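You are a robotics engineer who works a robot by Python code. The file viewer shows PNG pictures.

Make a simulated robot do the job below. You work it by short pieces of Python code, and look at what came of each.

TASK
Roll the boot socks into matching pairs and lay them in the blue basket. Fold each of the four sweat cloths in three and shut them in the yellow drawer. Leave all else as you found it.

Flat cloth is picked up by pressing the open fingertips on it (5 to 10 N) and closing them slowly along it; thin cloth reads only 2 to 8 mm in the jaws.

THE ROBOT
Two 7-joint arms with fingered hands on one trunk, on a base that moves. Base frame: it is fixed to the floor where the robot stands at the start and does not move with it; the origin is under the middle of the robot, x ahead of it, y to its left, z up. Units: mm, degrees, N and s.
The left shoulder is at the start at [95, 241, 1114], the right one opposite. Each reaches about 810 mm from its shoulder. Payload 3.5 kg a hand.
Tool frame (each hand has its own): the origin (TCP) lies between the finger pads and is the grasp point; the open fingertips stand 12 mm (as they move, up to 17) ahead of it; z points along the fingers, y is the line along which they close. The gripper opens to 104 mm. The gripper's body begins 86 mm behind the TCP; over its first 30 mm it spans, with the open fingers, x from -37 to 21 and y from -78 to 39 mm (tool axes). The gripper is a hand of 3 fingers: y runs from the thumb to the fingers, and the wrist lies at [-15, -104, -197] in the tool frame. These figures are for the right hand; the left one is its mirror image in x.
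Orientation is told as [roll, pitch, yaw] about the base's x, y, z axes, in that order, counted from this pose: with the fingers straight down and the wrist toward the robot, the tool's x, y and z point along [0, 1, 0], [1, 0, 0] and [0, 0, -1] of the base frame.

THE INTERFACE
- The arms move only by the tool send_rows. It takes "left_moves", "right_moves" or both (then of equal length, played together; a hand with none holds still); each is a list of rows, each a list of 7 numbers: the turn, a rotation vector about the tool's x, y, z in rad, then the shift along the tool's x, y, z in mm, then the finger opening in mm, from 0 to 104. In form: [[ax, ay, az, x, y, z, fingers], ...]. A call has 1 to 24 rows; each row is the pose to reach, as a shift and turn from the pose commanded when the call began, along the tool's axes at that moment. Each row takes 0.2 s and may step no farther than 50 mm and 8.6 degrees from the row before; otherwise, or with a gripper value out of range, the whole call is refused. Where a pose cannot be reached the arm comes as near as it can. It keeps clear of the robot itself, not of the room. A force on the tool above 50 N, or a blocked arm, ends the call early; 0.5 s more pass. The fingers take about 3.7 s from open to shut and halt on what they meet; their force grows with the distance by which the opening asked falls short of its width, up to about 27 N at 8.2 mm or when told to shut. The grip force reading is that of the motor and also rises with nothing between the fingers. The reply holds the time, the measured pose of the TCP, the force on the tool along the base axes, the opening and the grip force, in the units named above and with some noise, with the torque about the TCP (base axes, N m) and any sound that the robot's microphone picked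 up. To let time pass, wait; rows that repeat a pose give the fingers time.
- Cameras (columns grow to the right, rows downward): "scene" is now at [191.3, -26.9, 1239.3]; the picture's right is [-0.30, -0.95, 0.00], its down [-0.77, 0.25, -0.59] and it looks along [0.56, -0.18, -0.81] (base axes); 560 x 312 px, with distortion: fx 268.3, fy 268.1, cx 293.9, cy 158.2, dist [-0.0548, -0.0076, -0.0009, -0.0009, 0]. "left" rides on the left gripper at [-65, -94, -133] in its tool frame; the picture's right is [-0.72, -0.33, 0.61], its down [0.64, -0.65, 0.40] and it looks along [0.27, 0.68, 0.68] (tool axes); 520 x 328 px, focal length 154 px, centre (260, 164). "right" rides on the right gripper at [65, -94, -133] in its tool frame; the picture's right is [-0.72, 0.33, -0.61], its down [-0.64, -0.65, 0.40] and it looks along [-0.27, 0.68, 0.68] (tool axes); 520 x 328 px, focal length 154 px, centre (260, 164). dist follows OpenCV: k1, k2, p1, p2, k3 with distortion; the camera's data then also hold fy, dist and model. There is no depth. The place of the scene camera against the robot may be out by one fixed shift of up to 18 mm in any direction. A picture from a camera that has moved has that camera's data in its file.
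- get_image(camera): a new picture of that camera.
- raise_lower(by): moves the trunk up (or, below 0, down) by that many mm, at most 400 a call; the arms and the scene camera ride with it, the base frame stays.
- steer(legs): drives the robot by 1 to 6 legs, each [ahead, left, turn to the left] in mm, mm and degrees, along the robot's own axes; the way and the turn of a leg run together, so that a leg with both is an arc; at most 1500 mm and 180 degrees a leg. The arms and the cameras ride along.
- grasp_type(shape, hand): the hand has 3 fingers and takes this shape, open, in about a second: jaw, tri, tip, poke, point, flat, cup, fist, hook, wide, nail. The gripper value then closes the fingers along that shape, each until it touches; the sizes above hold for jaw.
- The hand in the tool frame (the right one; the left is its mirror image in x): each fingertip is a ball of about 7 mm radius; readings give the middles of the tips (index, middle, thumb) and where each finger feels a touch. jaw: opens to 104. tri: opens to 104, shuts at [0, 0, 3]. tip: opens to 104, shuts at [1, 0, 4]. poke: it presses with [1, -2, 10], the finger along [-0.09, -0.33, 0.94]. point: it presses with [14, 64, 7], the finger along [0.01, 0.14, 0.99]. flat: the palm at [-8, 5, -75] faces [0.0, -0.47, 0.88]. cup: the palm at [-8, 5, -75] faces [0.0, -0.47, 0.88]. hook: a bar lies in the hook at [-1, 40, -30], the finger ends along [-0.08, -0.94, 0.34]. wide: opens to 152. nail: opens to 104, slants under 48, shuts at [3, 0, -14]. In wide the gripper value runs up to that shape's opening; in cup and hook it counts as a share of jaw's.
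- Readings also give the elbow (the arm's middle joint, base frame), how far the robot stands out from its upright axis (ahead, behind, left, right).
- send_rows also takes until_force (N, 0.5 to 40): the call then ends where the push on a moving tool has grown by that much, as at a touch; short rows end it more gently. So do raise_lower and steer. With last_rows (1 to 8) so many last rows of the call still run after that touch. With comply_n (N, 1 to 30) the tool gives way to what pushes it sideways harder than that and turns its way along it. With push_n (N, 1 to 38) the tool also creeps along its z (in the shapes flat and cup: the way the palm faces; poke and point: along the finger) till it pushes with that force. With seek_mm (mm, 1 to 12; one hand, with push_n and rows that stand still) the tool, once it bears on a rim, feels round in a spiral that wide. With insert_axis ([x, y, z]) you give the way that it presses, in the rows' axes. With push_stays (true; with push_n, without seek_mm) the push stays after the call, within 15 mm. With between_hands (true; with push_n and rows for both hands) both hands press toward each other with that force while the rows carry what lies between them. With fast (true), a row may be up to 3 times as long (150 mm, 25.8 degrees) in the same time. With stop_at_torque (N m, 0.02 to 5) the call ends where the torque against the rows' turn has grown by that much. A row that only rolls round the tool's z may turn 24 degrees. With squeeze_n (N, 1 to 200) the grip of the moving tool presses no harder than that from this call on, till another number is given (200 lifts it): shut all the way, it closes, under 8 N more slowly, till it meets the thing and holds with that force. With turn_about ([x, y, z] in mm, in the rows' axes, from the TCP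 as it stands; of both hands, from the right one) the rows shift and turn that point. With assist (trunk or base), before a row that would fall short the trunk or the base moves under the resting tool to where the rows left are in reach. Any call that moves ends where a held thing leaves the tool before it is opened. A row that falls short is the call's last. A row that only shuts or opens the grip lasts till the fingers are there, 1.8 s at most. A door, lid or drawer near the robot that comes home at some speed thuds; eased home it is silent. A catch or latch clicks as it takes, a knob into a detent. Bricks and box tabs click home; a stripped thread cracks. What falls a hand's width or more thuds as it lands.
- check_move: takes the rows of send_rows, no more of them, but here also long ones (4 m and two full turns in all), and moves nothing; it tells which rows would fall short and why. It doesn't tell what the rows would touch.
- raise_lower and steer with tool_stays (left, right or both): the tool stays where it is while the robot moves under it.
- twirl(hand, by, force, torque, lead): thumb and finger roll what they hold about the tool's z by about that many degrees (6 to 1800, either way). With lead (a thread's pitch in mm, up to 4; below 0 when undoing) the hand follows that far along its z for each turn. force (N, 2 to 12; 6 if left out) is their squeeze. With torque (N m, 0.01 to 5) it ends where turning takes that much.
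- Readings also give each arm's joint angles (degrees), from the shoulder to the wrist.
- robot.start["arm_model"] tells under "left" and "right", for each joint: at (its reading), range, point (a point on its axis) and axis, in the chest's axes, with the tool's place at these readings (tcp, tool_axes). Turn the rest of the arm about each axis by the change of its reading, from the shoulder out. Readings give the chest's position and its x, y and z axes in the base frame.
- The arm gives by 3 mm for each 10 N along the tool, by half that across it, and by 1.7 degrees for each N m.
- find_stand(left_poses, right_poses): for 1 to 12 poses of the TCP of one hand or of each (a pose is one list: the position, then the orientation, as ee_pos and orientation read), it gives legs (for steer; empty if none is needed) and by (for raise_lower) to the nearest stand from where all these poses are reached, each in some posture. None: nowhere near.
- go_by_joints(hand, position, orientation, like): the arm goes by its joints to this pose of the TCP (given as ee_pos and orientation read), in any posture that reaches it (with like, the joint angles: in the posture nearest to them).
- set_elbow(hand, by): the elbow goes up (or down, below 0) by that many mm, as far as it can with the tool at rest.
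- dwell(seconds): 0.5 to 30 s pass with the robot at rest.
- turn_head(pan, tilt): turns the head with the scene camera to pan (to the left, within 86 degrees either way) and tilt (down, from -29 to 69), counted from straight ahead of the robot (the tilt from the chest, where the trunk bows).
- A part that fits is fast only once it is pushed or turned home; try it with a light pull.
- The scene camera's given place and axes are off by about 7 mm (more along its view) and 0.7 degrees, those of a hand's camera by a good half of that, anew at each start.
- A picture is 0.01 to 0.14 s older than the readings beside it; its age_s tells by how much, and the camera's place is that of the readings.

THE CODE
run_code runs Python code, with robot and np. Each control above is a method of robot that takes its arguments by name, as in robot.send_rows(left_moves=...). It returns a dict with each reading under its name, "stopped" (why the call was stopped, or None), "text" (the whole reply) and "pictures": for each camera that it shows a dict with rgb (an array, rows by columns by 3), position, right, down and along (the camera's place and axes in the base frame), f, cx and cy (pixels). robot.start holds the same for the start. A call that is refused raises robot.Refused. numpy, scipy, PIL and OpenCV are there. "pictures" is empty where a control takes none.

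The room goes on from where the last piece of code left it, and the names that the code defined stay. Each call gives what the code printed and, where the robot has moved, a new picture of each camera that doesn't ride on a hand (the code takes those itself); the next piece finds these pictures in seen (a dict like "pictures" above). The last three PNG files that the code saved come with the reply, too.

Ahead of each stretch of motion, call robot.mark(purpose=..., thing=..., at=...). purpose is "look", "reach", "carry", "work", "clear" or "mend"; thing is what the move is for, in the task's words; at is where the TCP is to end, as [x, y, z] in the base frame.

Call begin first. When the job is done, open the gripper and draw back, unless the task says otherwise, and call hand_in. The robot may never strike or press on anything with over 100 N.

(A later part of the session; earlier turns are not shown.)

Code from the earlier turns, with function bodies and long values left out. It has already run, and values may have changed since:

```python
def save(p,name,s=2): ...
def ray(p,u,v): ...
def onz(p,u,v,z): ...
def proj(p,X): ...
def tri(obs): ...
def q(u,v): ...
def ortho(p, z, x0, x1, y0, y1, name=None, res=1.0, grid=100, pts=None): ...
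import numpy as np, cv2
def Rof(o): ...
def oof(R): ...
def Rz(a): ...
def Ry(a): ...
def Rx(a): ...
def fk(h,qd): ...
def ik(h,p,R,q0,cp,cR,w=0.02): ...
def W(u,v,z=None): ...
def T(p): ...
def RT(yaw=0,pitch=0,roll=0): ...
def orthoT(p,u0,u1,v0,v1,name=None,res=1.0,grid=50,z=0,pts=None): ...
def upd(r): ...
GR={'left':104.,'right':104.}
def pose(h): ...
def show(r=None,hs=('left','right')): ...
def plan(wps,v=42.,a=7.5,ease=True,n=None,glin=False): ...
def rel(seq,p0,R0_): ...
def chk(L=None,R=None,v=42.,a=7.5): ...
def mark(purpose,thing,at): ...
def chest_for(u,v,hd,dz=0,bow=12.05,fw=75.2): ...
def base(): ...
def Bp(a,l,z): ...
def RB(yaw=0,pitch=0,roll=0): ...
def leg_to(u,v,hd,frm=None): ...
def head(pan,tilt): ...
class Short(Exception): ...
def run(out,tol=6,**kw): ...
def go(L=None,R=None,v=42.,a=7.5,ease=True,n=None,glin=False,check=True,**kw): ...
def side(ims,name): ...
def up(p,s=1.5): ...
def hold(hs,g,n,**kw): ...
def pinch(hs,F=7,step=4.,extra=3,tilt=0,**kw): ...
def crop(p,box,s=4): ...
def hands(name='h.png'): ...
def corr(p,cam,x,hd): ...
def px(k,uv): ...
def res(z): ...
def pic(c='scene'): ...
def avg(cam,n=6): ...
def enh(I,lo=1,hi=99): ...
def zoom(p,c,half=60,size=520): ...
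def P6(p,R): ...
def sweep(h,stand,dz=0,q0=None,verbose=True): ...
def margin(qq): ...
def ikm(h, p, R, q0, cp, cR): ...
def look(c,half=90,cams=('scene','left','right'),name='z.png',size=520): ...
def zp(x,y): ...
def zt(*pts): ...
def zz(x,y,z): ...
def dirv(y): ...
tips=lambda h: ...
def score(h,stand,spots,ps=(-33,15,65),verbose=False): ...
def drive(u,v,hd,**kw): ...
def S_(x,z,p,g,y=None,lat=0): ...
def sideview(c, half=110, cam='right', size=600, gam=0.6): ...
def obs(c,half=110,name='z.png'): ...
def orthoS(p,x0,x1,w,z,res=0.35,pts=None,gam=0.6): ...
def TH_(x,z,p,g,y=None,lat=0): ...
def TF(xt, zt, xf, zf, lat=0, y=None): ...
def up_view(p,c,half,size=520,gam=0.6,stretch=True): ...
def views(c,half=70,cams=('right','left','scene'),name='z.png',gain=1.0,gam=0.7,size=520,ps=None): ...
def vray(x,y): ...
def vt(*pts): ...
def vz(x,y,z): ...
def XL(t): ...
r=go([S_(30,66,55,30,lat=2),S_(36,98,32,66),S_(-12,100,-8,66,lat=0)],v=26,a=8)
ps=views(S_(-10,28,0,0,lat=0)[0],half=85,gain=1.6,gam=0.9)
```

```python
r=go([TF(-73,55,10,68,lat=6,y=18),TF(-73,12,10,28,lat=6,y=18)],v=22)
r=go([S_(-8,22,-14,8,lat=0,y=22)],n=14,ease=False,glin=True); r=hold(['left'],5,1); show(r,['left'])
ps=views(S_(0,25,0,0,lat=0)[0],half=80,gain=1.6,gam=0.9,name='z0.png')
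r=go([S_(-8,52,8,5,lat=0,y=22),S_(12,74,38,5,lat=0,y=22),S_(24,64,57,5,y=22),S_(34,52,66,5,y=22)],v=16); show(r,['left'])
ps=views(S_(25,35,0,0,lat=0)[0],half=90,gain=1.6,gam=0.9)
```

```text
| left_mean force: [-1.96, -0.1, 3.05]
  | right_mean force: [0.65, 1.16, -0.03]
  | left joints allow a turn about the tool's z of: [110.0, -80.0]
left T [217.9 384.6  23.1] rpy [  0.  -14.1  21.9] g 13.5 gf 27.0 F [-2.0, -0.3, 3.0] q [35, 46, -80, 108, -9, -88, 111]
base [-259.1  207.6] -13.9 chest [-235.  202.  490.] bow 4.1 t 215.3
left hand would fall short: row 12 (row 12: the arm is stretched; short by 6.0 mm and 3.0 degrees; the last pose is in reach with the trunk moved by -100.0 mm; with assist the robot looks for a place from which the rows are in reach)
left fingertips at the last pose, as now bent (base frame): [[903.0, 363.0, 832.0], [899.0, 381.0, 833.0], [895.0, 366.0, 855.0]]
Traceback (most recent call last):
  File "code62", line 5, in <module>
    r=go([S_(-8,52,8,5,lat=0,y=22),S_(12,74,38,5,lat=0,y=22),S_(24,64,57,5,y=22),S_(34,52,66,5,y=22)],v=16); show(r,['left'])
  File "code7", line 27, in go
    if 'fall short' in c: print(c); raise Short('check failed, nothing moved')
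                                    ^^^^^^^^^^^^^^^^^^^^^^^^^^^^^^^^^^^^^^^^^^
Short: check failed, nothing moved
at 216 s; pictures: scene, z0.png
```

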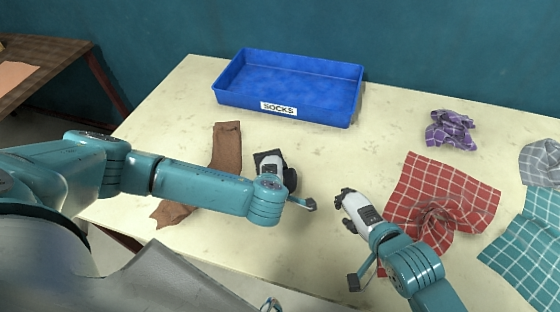

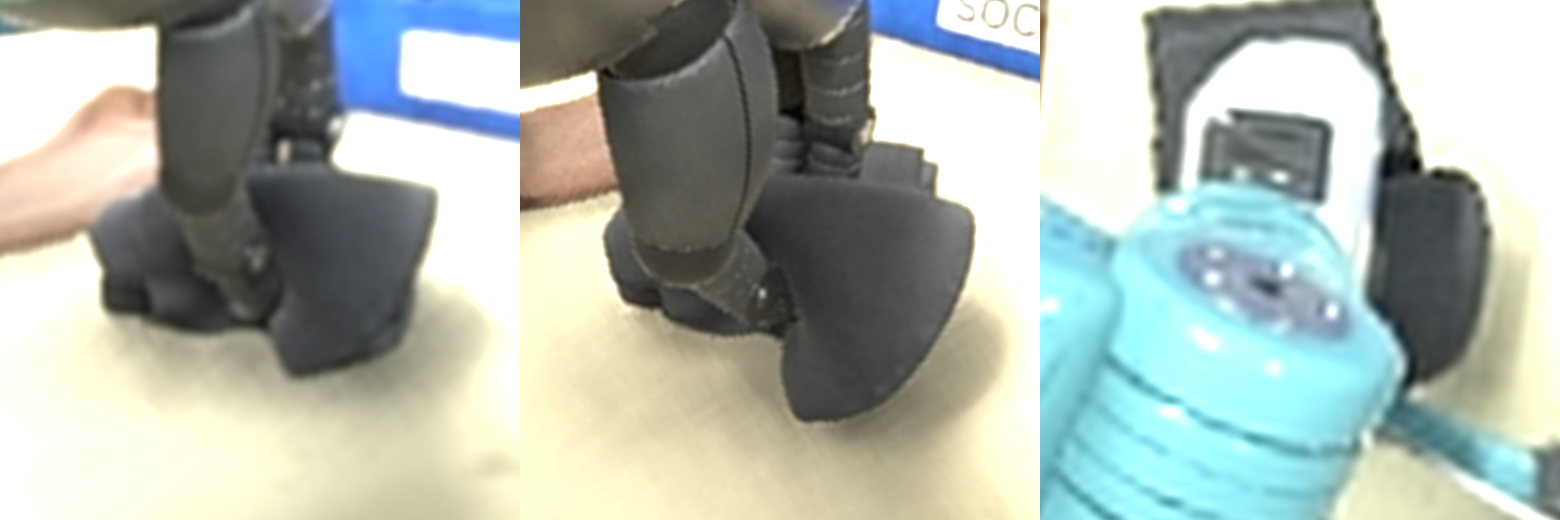

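```python
r=go([S_(-22,52,8,5,lat=0,y=22),S_(-22,74,38,5,lat=0,y=22),S_(-12,64,57,5,y=22),S_(-3,52,66,5,y=22)],v=16); show(r,['left'])
ps=views(S_(-10,35,0,0,lat=0)[0],half=90,gain=1.6,gam=0.9)
```

```text
| left joints allow a turn about the tool's z of: [40.0, -20.0]
left T [222.  387.3  51.2] rpy [ 0.1 65.8 22.1] g 9.0 gf 15.1 F [2.5, 2.8, 1.3] q [57, 31, -62, 39, 83, -92, 37]
base [-259.1  207.6] -13.9 chest [-235.  202.  490.] bow 4.1 t 218.9
at 219 s; pictures: scene, z.png
```

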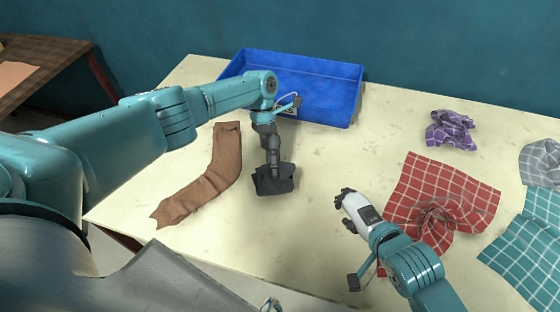

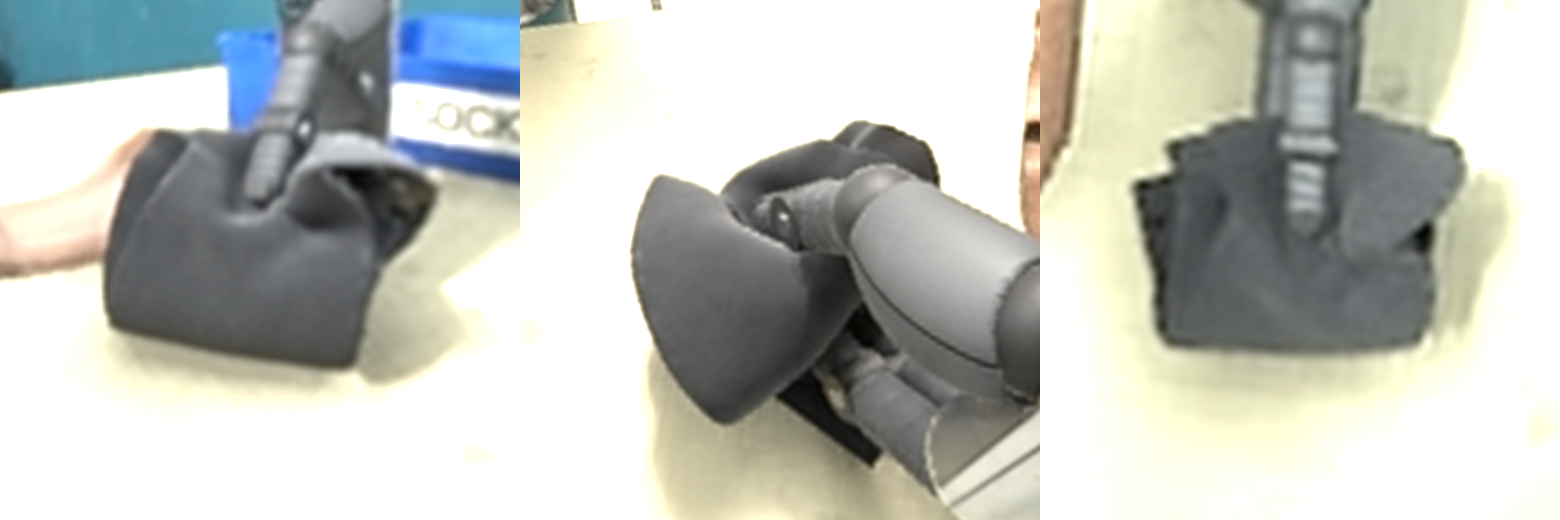

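```python
r=go([S_(-1,58,62,26,y=22)],n=4,ease=False,glin=True)
mark('reach','brown boot socks',W(120,560,130))
r=go([S_(27,68,55,30,y=22),S_(33,100,32,46,y=18),(W(170,480,125),RT(-5,5),46)],v=28,a=8); show(r,['left'])
ps=views(S_(-10,28,0,0,lat=0)[0],half=85,gain=1.6,gam=0.9)
side([orthoS(p,-90,170,110,20,res=0.5) for p in ps[1:]]+[enh(orthoT(ps[2],0,450,480,700,res=0.86,z=12))],'o1.png')
```

```text
| left joints allow a turn about the tool's z of: [30.0, -110.0]
left T [169.4 478.5 125.3] rpy [-0.   4.9 -4.9] g 44.4 gf 0.0 F [0.3, 0.5, -0.1] q [38, 86, -69, 130, 29, -53, 76]
base [-259.1  207.6] -13.9 chest [-235.  202.  490.] bow 4.1 t 223.3
at 223 s; pictures: scene, z.png, o1.png
```

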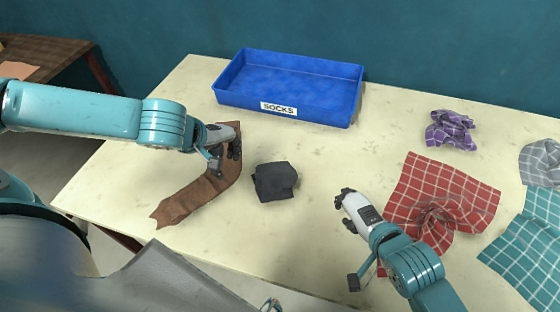

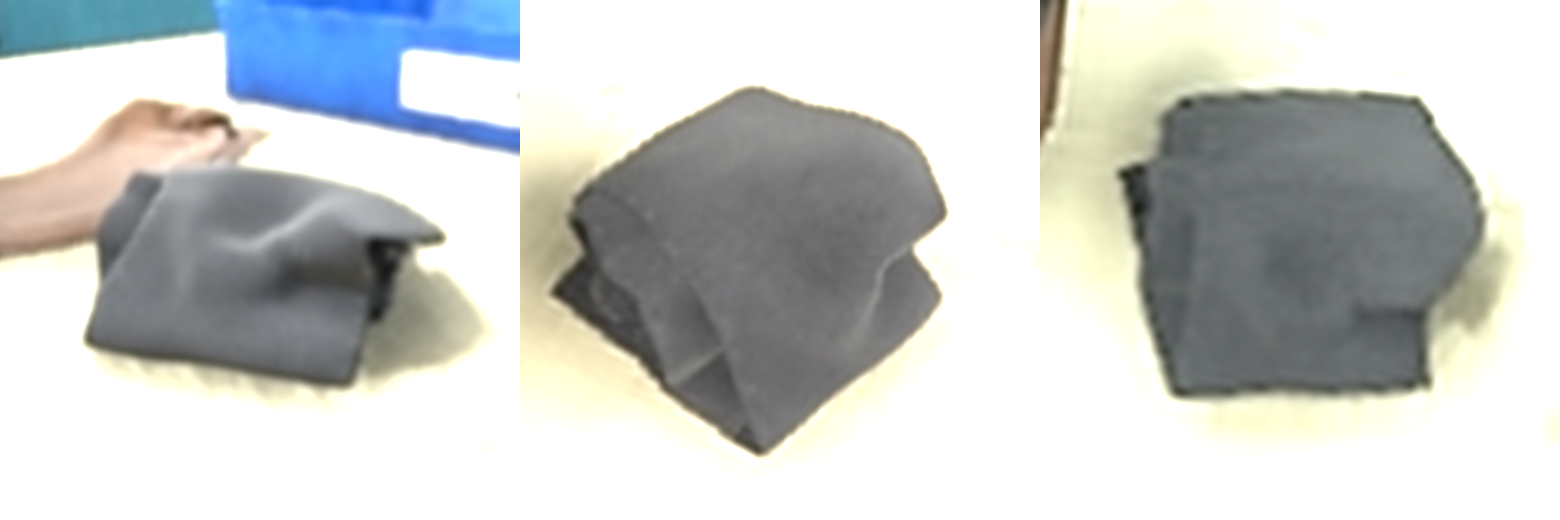

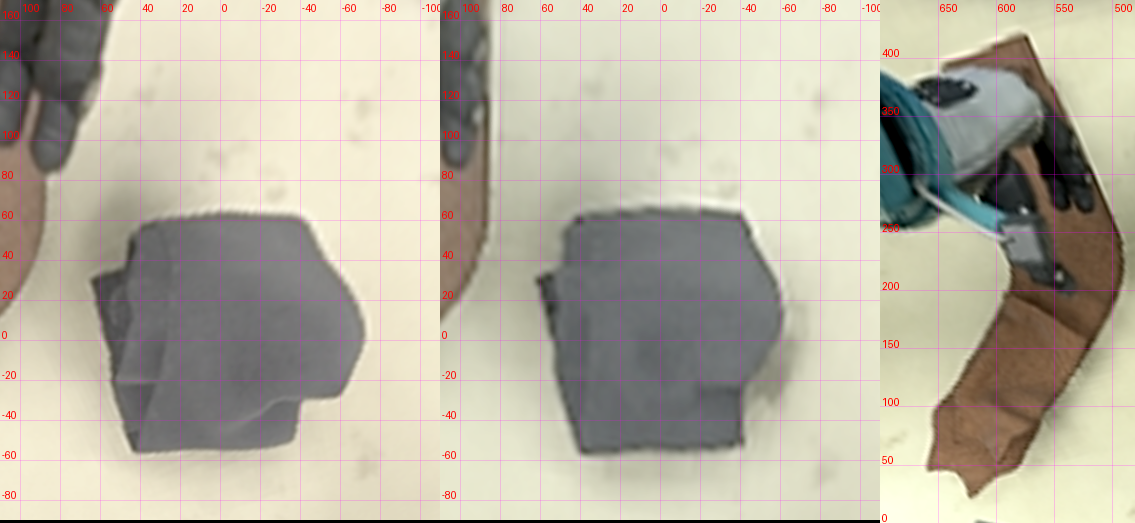

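```python
org=np.array([43,637.]); yw=-31
r=go([(W(120,450,110),RT(-20,0),36)],[(W(108,196,58),RT(35,-25),20)])
r=drive(-268,405,-14); show(r)
r=go([S_(27,48,-3,36)]); show(r,['left'])
ps=views(S_(40,15,0,0)[0],half=80,gain=1.2,gam=0.9)
side([orthoS(p,-40,230,90,10,res=0.45,gam=0.8) for p in ps[1:]],'o1.png')
```

```text
left T [112.3 646.3 110.2] rpy [  0.2   0.4 -19.9] g 35.1 gf 0.1 F [0.1, -0.4, 0.2] q [31, 88, -74, 137, 8, -46, 79]
right T [ 99.4 392.1  58.6] rpy [  0.1 -24.8  34.8] g 18.6 gf 0.1 F [0.4, 1.4, -0.4] q [8, 13, -52, 105, 4, -35, 8]
base [-268.4  405.9] -13.9 chest [-243.  398.  490.] bow 4.1 t 226.7
  | left joints allow a turn about the tool's z of: [20.0, -90.0]
left T [ 66.  623.5  47.5] rpy [  0.1  -3.3 -31.2] g 35.1 gf 0.0 F [-0.4, -0.1, 0.0] q [20, 81, -80, 131, -20, -40, 88]
base [-268.4  406.3] -13.9 chest [-244.  399.  490.] bow 4.1 t 227.7
at 228 s; pictures: scene, z.png, o1.png
```

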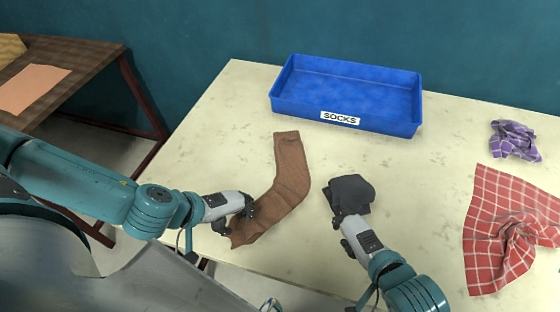

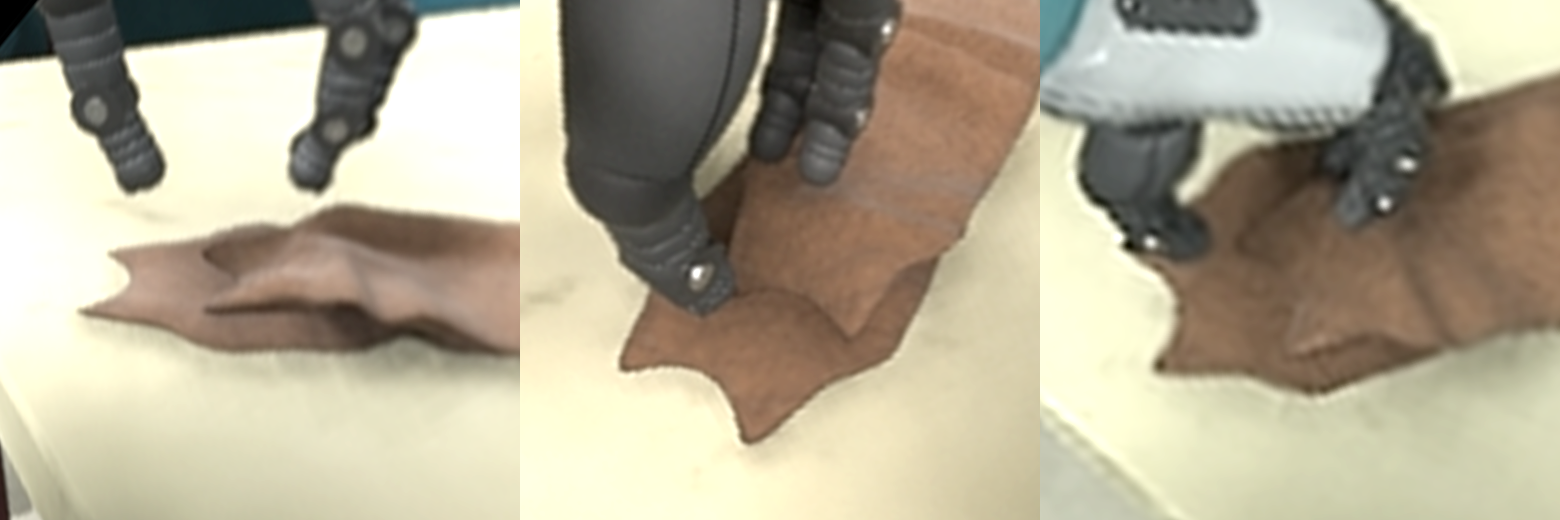

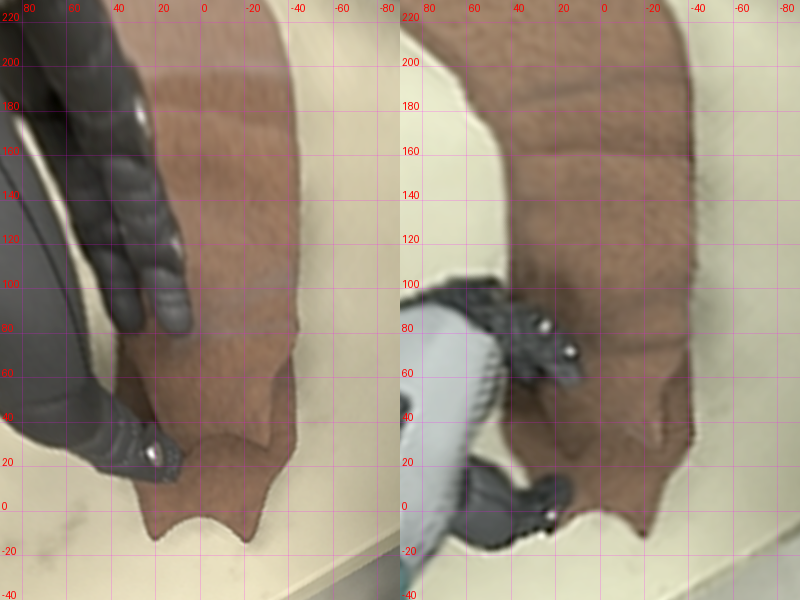

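```python
r=go([S_(24,18,-4,34)],v=12,ease=False)
mark('work','brown boot socks',S_(40,16,0,0)[0])
r=hold(['left'],34,3,push_n=6)
t=XL(T(pose('left')[0]))
r=go([S_(41,t[2],-4,0,lat=t[1])],n=9,ease=False,glin=True,push_n=6); GR['left']=0; r=hold(['left'],0,1); show(r,['left'])
r=go([S_(44,40,6,0),S_(52,60,24,0)],v=18); show(r,['left'])
ps=views(S_(55,30,0,0)[0],half=75,gain=1.2,gam=0.9)
```

```text
| left_mean force: [0.21, -0.38, 5.5]
  | right_mean force: [0.51, 1.18, -0.16]
  | left joints allow a turn about the tool's z of: [40.0, -120.0]
left T [ 79.  615.3  16.6] rpy [  0.2  -4.2 -31.2] g 2.7 gf 27.0 F [0.9, -0.1, 5.2] q [20, 75, -79, 123, -22, -38, 89]
base [-268.4  406.2] -13.9 chest [-244.  399.  490.] bow 4.1 t 232.8
  | left joints allow a turn about the tool's z of: [210.0, -120.0]
left T [ 86.1 611.1  58.7] rpy [  0.1  24.2 -31. ] g 0.0 gf 27.3 F [0.4, 1.0, 0.0] q [45, 70, -80, 124, 44, -61, 47]
base [-268.4  406.3] -13.9 chest [-243.  399.  490.] bow 4.1 t 234.5
at 235 s; pictures: scene, z.png
```

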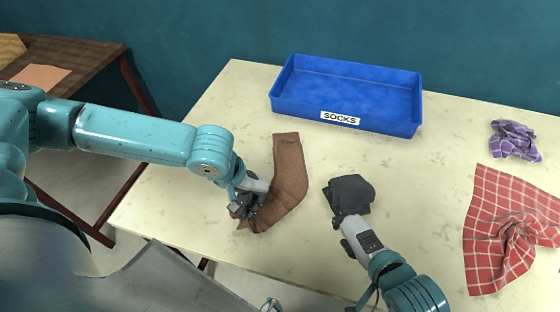

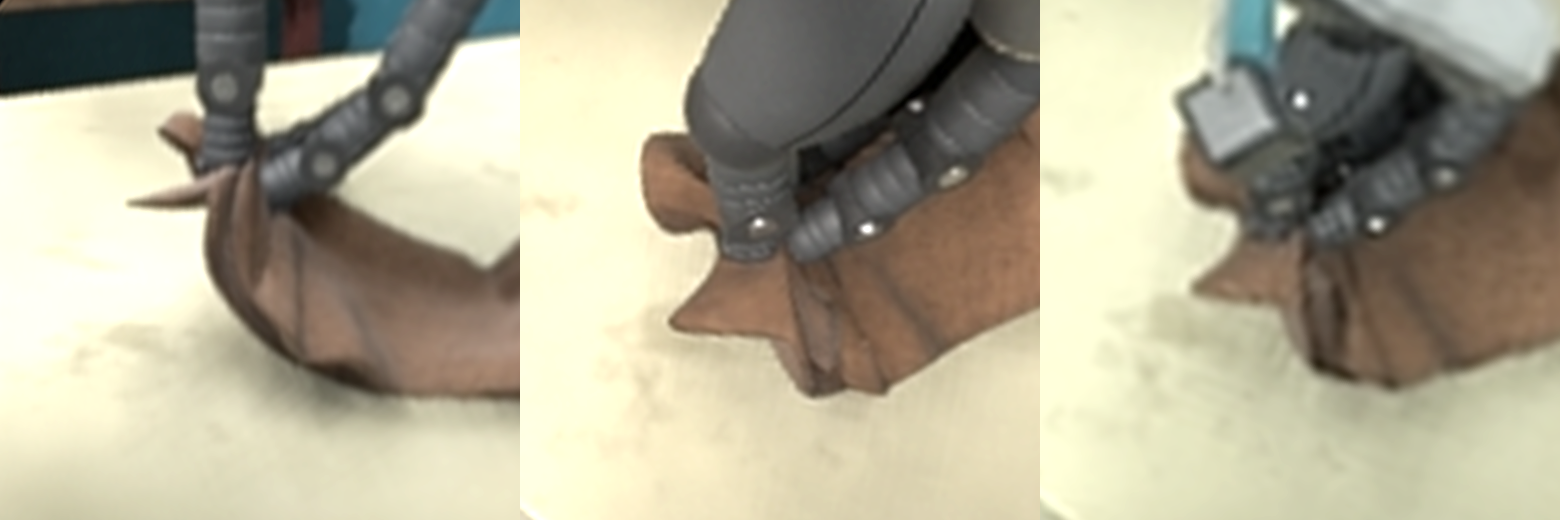

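```python
r=go([S_(76,57,46,0),S_(101,44,64,0)],v=14); show(r,['left'])
ps=views(S_(85,28,0,0)[0],half=75,gain=1.2,gam=0.9,name='z0.png')
```

```text
| left joints allow a turn about the tool's z of: [50.0, -100.0]
left T [129.8 584.5  44.3] rpy [ -0.7  64.  -31.3] g 0.0 gf 26.4 F [1.9, 2.4, -0.2] q [59, 35, -83, 72, 76, -93, 22]
base [-268.5  406.3] -13.9 chest [-243.  399.  490.] bow 4.1 t 236.5
at 237 s; pictures: scene, z0.png
```

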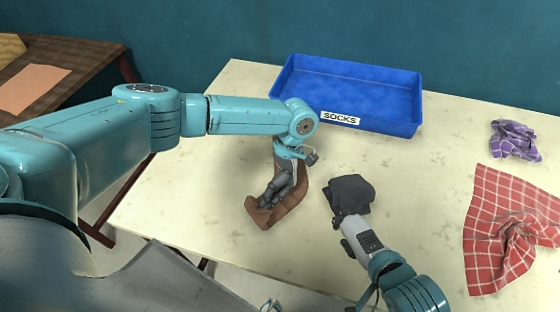

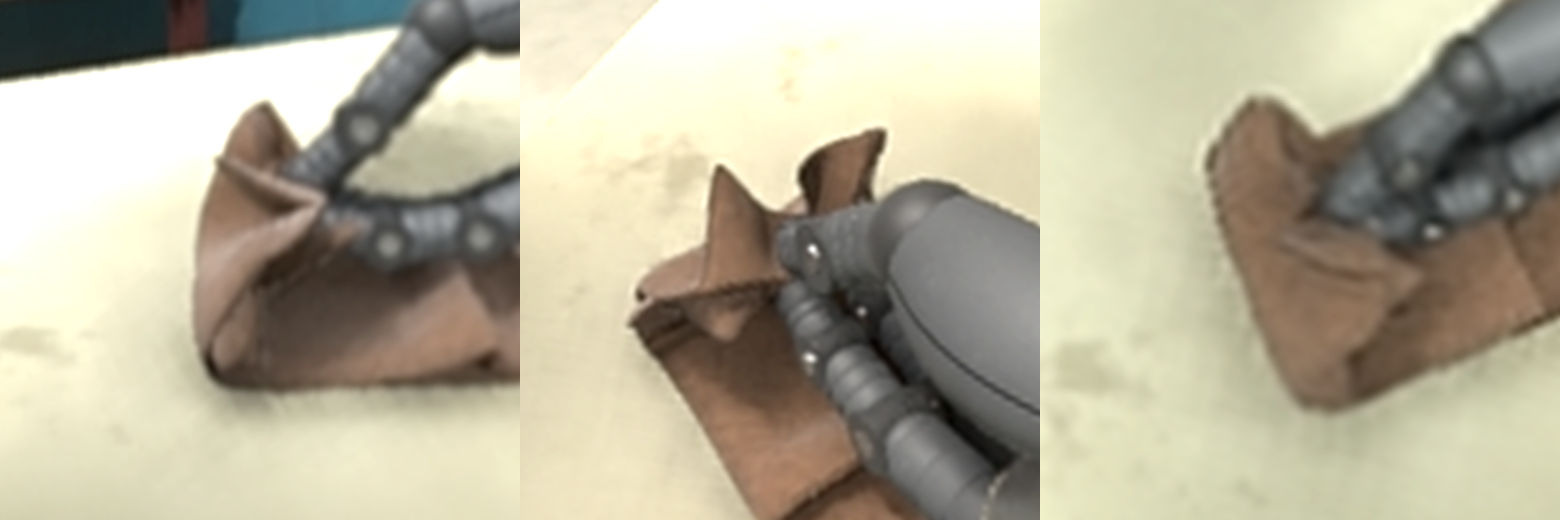

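```python
def release(x,z,p,g0,lat=0,y=None,back=-40,g1=40,yb=None,latb=None,zb=88):
    y=yw if y is None else y
    d=np.radians(y-yw); ex=lambda k:(x+k*np.cos(d),lat+k*np.sin(d))
    go([S_(ex(2)[0],z+6.5,p-3,g0,lat=ex(2)[1],y=y)],n=4,ease=False,glin=True)
    return go([S_(ex(29)[0],z+14,p-8,g0+2,lat=ex(29)[1],y=y),S_(ex(36)[0],z+42,33,g1,lat=ex(36)[1],y=y),S_(x+back,zb,-6,g1,lat=lat if latb is None else latb,y=y if yb is None else yb)],v=27,a=8)
go([S_(110,43,65,0)],n=2,ease=False)
r=release(110,43,65,18,back=-22,g1=30); show(r,['left'])
ps=views(S_(100,20,0,0)[0],half=75,gain=1.2,gam=0.9)
side([orthoS(p,40,300,100,20,res=0.45,gam=0.8) for p in ps[1:]],'o1.png')
```

```text
| left joints allow a turn about the tool's z of: [20.0, -80.0]
left T [118.3 591.9  88.7] rpy [ -0.3  -5.8 -31.1] g 30.3 gf 0.0 F [-0.8, -0.3, -0.2] q [29, 79, -75, 132, -2, -41, 76]
base [-268.4  406.2] -13.9 chest [-244.  399.  491.] bow 4.1 t 241.1
at 241 s; pictures: scene, z.png, o1.png
```

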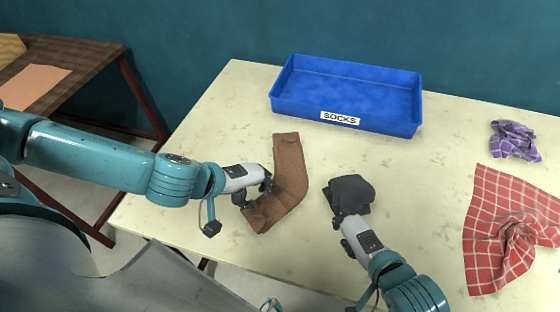

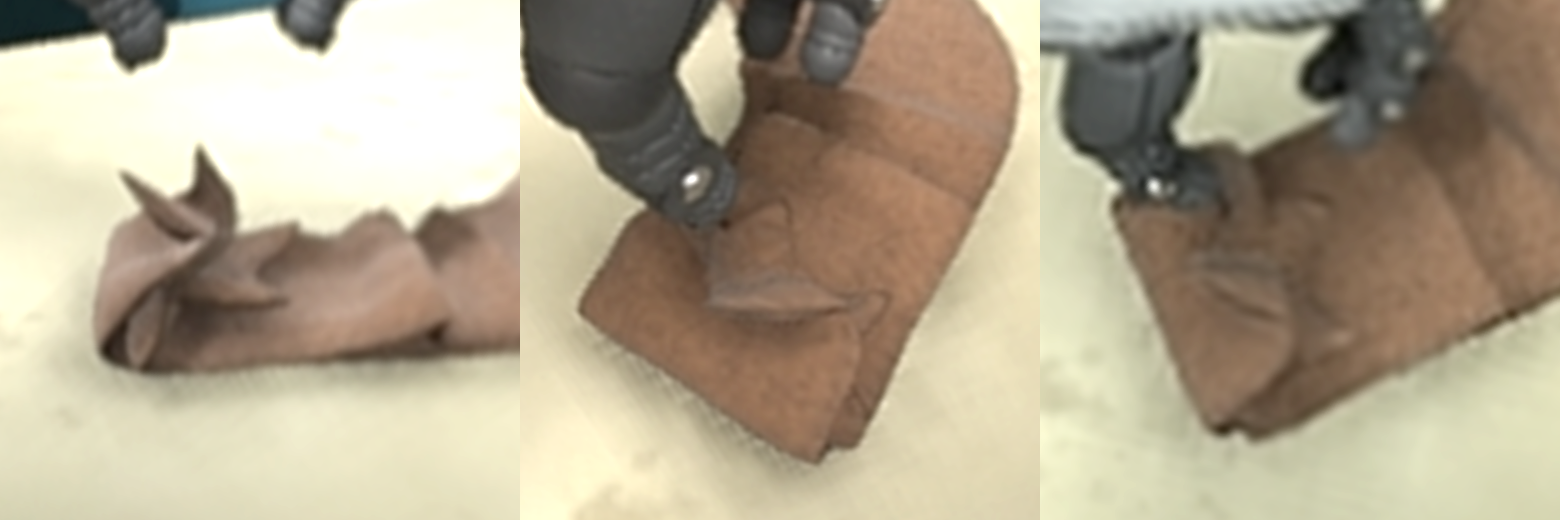

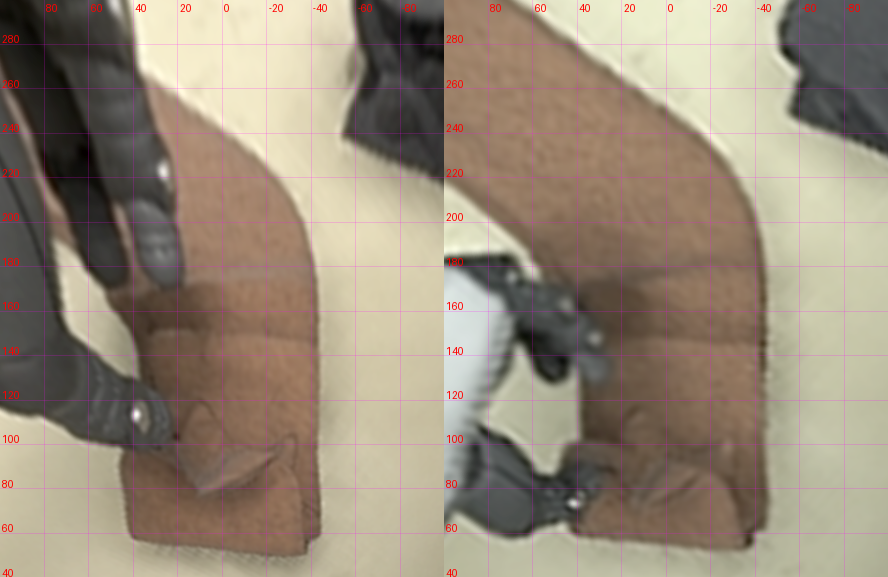

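```python
r=go([TF(14,50,58,62,lat=5),TF(16,30,60,42,lat=5),TF(30,17,74,32,lat=5),TF(41,12,84,20,lat=4)],v=18)
r=go([S_(74,19,-10,0,lat=4)],n=8,ease=False,glin=True); r=hold(['left'],0,1); show(r,['left'])
ps=views(S_(80,20,0,0)[0],half=75,gain=1.2,gam=0.9,name='z0.png')
r=go([S_(78,45,8,0,lat=3),S_(100,66,38,0,lat=2)],v=18); show(r,['left'])
ps=views(S_(105,35,0,0)[0],half=80,gain=1.2,gam=0.9)
```

```text
| left_mean force: [-1.82, 0.03, 4.98]
  | right_mean force: [0.3, 1.15, -0.08]
  | left joints allow a turn about the tool's z of: [290.0, -130.0]
left T [107.8 601.   20.1] rpy [ -0.2  -9.9 -31.2] g 2.1 gf 26.8 F [-1.9, -0.3, 5.5] q [23, 73, -82, 120, -30, -37, 96]
base [-268.5  406.2] -13.9 chest [-244.  399.  490.] bow 4.1 t 246.2
  | left joints allow a turn about the tool's z of: [120.0, -150.0]
left T [130.3 588.1  64. ] rpy [  0.4  38.1 -30.7] g 1.8 gf 27.2 F [0.2, 1.7, -1.1] q [61, 55, -88, 106, 65, -73, 37]
base [-268.5  406.2] -13.9 chest [-243.  399.  489.] bow 4.1 t 248.3
at 248 s; pictures: scene, z0.png, z.png
```

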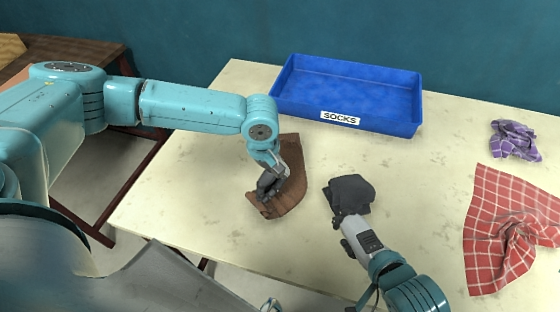

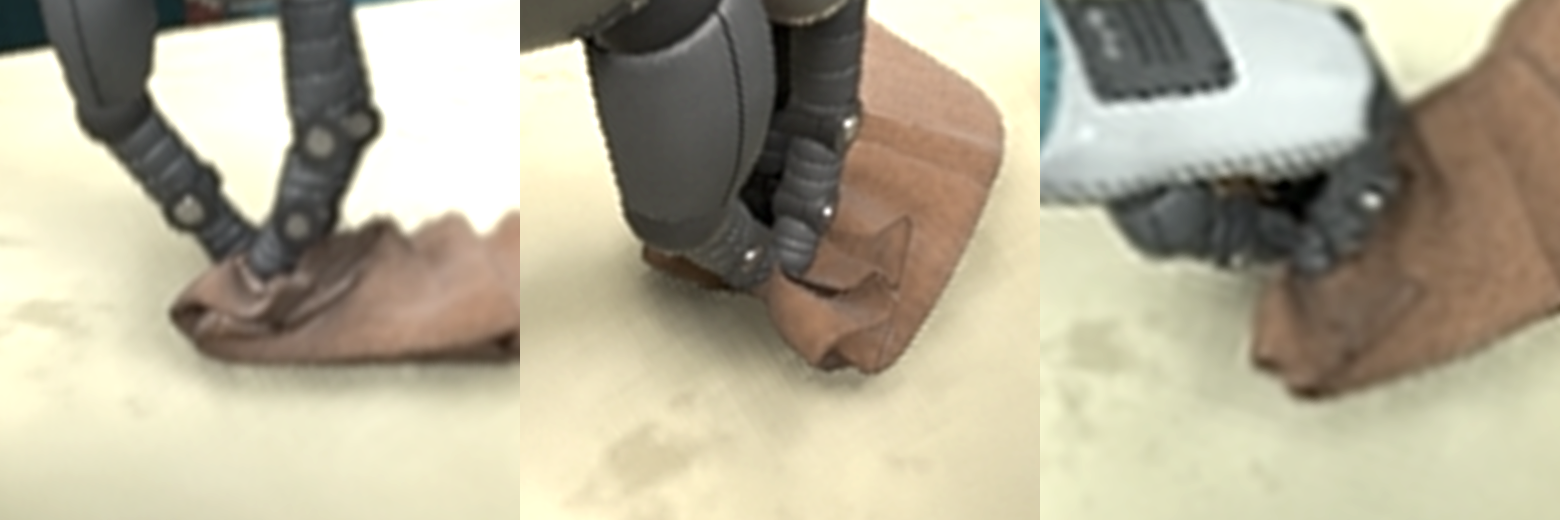

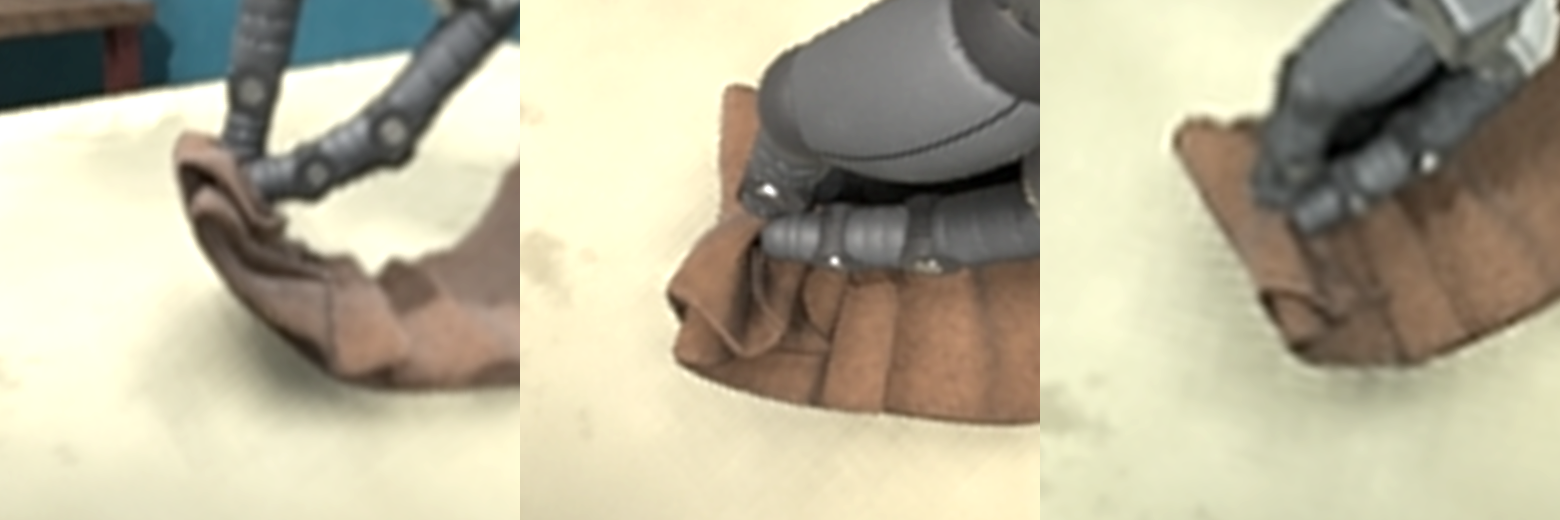

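```python
r=go([S_(135,62,52,0,lat=2),S_(158,48,63,0,lat=3,y=-28),S_(175,44,65,0,lat=4,y=-26)],v=14); show(r,['left'])
ps=views(S_(155,28,0,0)[0],half=75,gain=1.2,gam=0.9)
```

```text
| left joints allow a turn about the tool's z of: [10.0, -50.0]
left T [194.5 549.6  44.4] rpy [ -0.9  64.9 -27. ] g 1.5 gf 27.3 F [1.1, 2.5, 0.0] q [66, 17, -87, 36, 82, -92, 8]
base [-268.5  406.2] -13.9 chest [-243.  399.  489.] bow 4.1 t 250.1
at 251 s; pictures: scene, z.png
```

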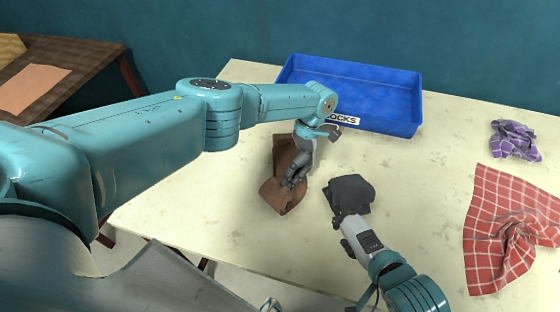

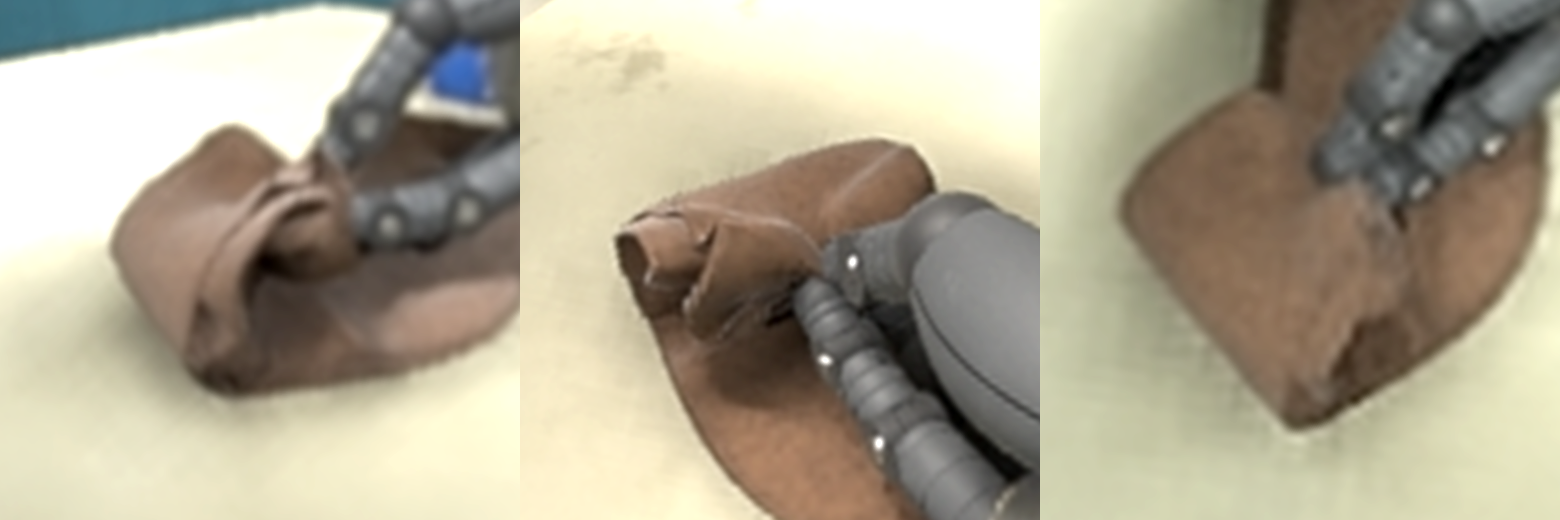

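```python
def release(x,z,p,g0,lat=0,y=None,back=-40,g1=40,yb=None,latb=None,zb=88,fw=27):
    y=yw if y is None else y
    d=np.radians(y-yw); ex=lambda k:(x+k*np.cos(d),lat+k*np.sin(d))
    go([S_(ex(2)[0],z+6.5,p-4,g0,lat=ex(2)[1],y=y)],n=4,ease=False,glin=True)
    return go([S_(ex(fw)[0],z+14,p-14,g0+2,lat=ex(fw)[1],y=y),S_(ex(fw+6)[0],z+42,30,g1,lat=ex(fw+6)[1],y=y),S_(x+back,zb,-6,g1,lat=lat if latb is None else latb,y=y if yb is None else yb)],v=27,a=8)
r=release(175,44,65,16,lat=4,y=-26,back=-28,g1=38,fw=22); show(r,['left'])
ps=views(S_(150,22,0,0)[0],half=75,gain=1.2,gam=0.9)
side([orthoS(p,80,340,110,20,res=0.45,gam=0.8) for p in ps[1:]],'o1.png')
```

```text
| left joints allow a turn about the tool's z of: [30.0, -110.0]
left T [170.2 564.3  87.8] rpy [ -0.3  -6.  -25.8] g 37.2 gf 0.1 F [-0.1, -0.3, -0.3] q [43, 70, -82, 126, 6, -48, 75]
base [-268.4  406.2] -13.9 chest [-244.  399.  491.] bow 4.1 t 254.6
at 255 s; pictures: scene, z.png, o1.png
```

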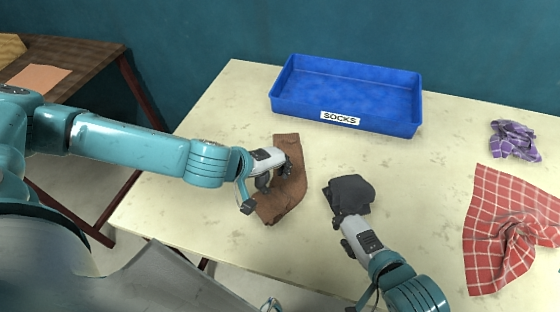

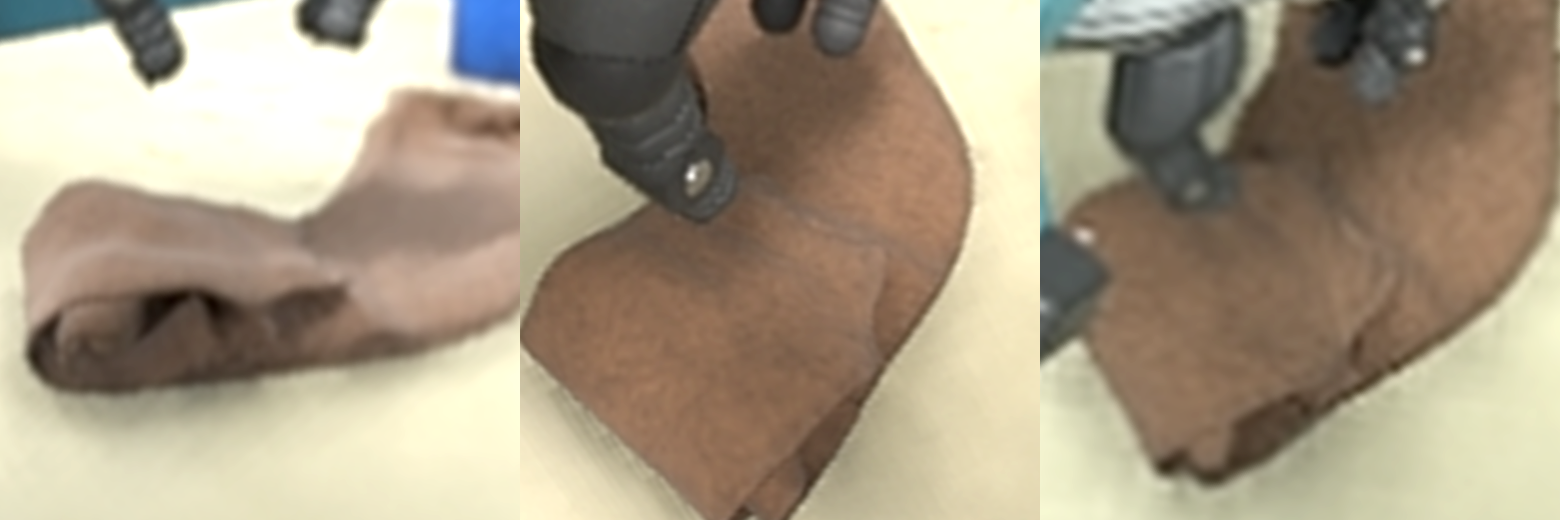

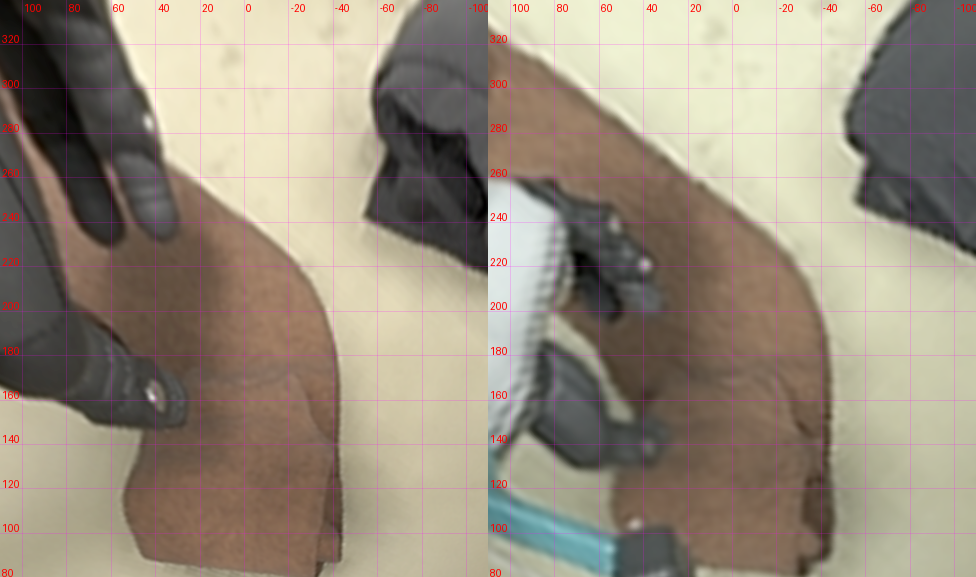

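```python
mark('mend','brown boot socks',S_(132,27,0,0)[0])
r=go([TF(94,55,142,58,lat=5),TF(94,24,142,25,lat=5)],v=18)
r=go([S_(133,27,-8,0,lat=5)],n=9,ease=False,glin=True); r=hold(['left'],0,1); show(r,['left'])
ps=views(S_(130,25,0,0)[0],half=75,gain=1.2,gam=0.9,name='z0.png')
r=go([S_(122,52,4,0,lat=5),S_(100,78,26,0,lat=4)],v=18); show(r,['left'])
ps=views(S_(115,42,0,0)[0],half=80,gain=1.2,gam=0.9)
```

```text
| left_mean force: [-0.41, 0.55, 1.25]
  | right_mean force: [0.07, 1.21, 0.09]
  | left joints allow a turn about the tool's z of: [300.0, -130.0]
left T [159.  572.9  27.4] rpy [ -0.1  -7.8 -30.7] g 2.7 gf 27.4 F [-0.6, 0.0, 1.1] q [36, 67, -84, 116, -10, -37, 82]
base [-268.4  406.2] -13.9 chest [-244.  399.  490.] bow 4.1 t 259.8
  | left joints allow a turn about the tool's z of: [190.0, -140.0]
left T [131.2 588.9  77.3] rpy [ -0.3  25.8 -31.3] g 2.1 gf 26.8 F [0.9, 0.8, -0.6] q [62, 64, -90, 117, 55, -63, 44]
base [-268.4  406.2] -13.9 chest [-243.  399.  490.] bow 4.1 t 261.6
at 262 s; pictures: scene, z0.png, z.png
```

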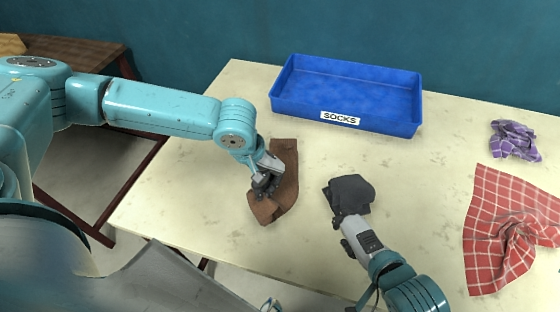

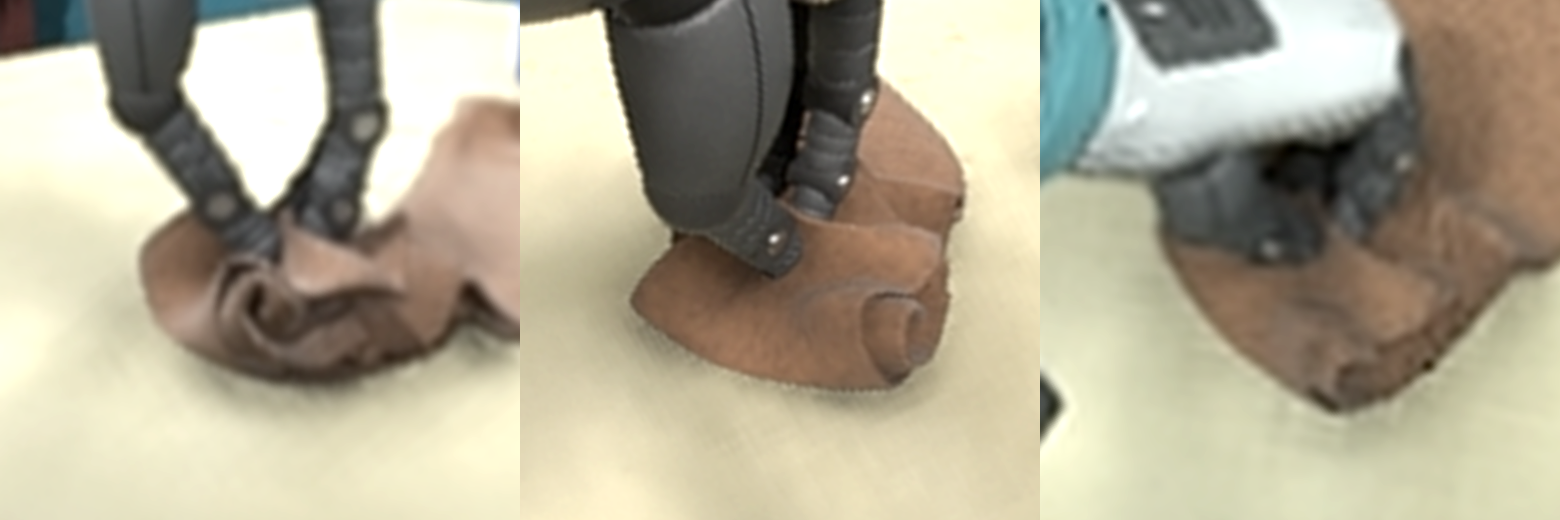

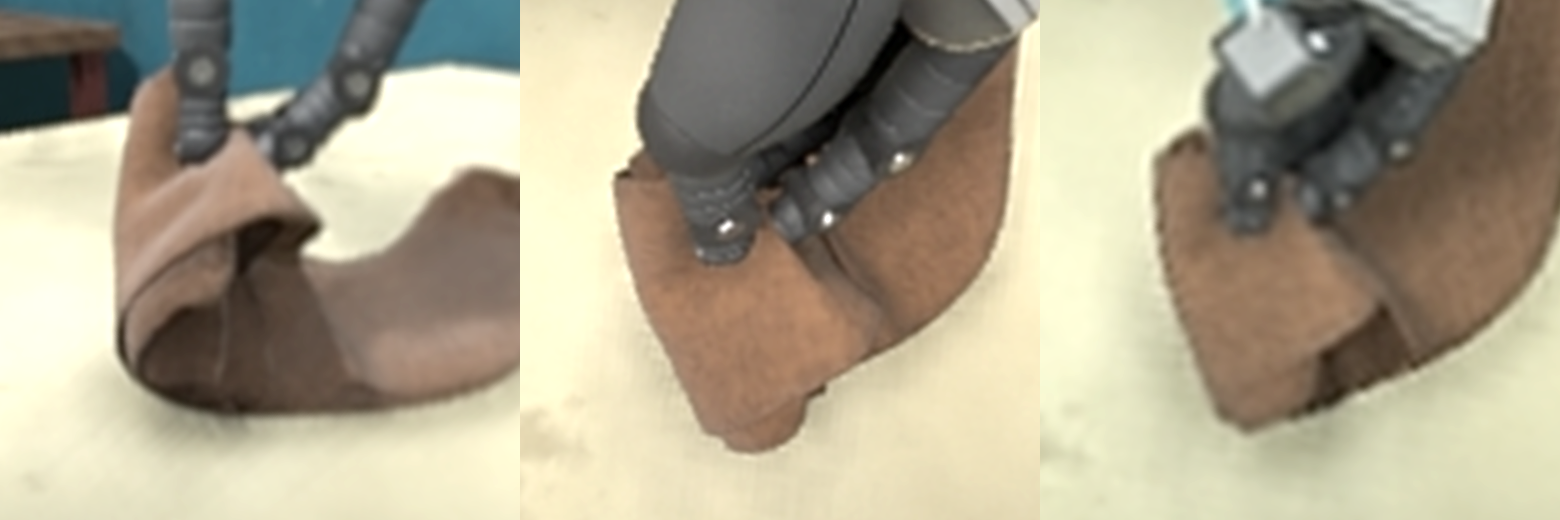

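```python
ps=[avg('right',16),avg('left',12)]
views(S_(110,42,0,0)[0],half=55,gain=2.0,gam=0.8,size=760,ps=ps);
```

```text
at 262 s; pictures: z.png
```

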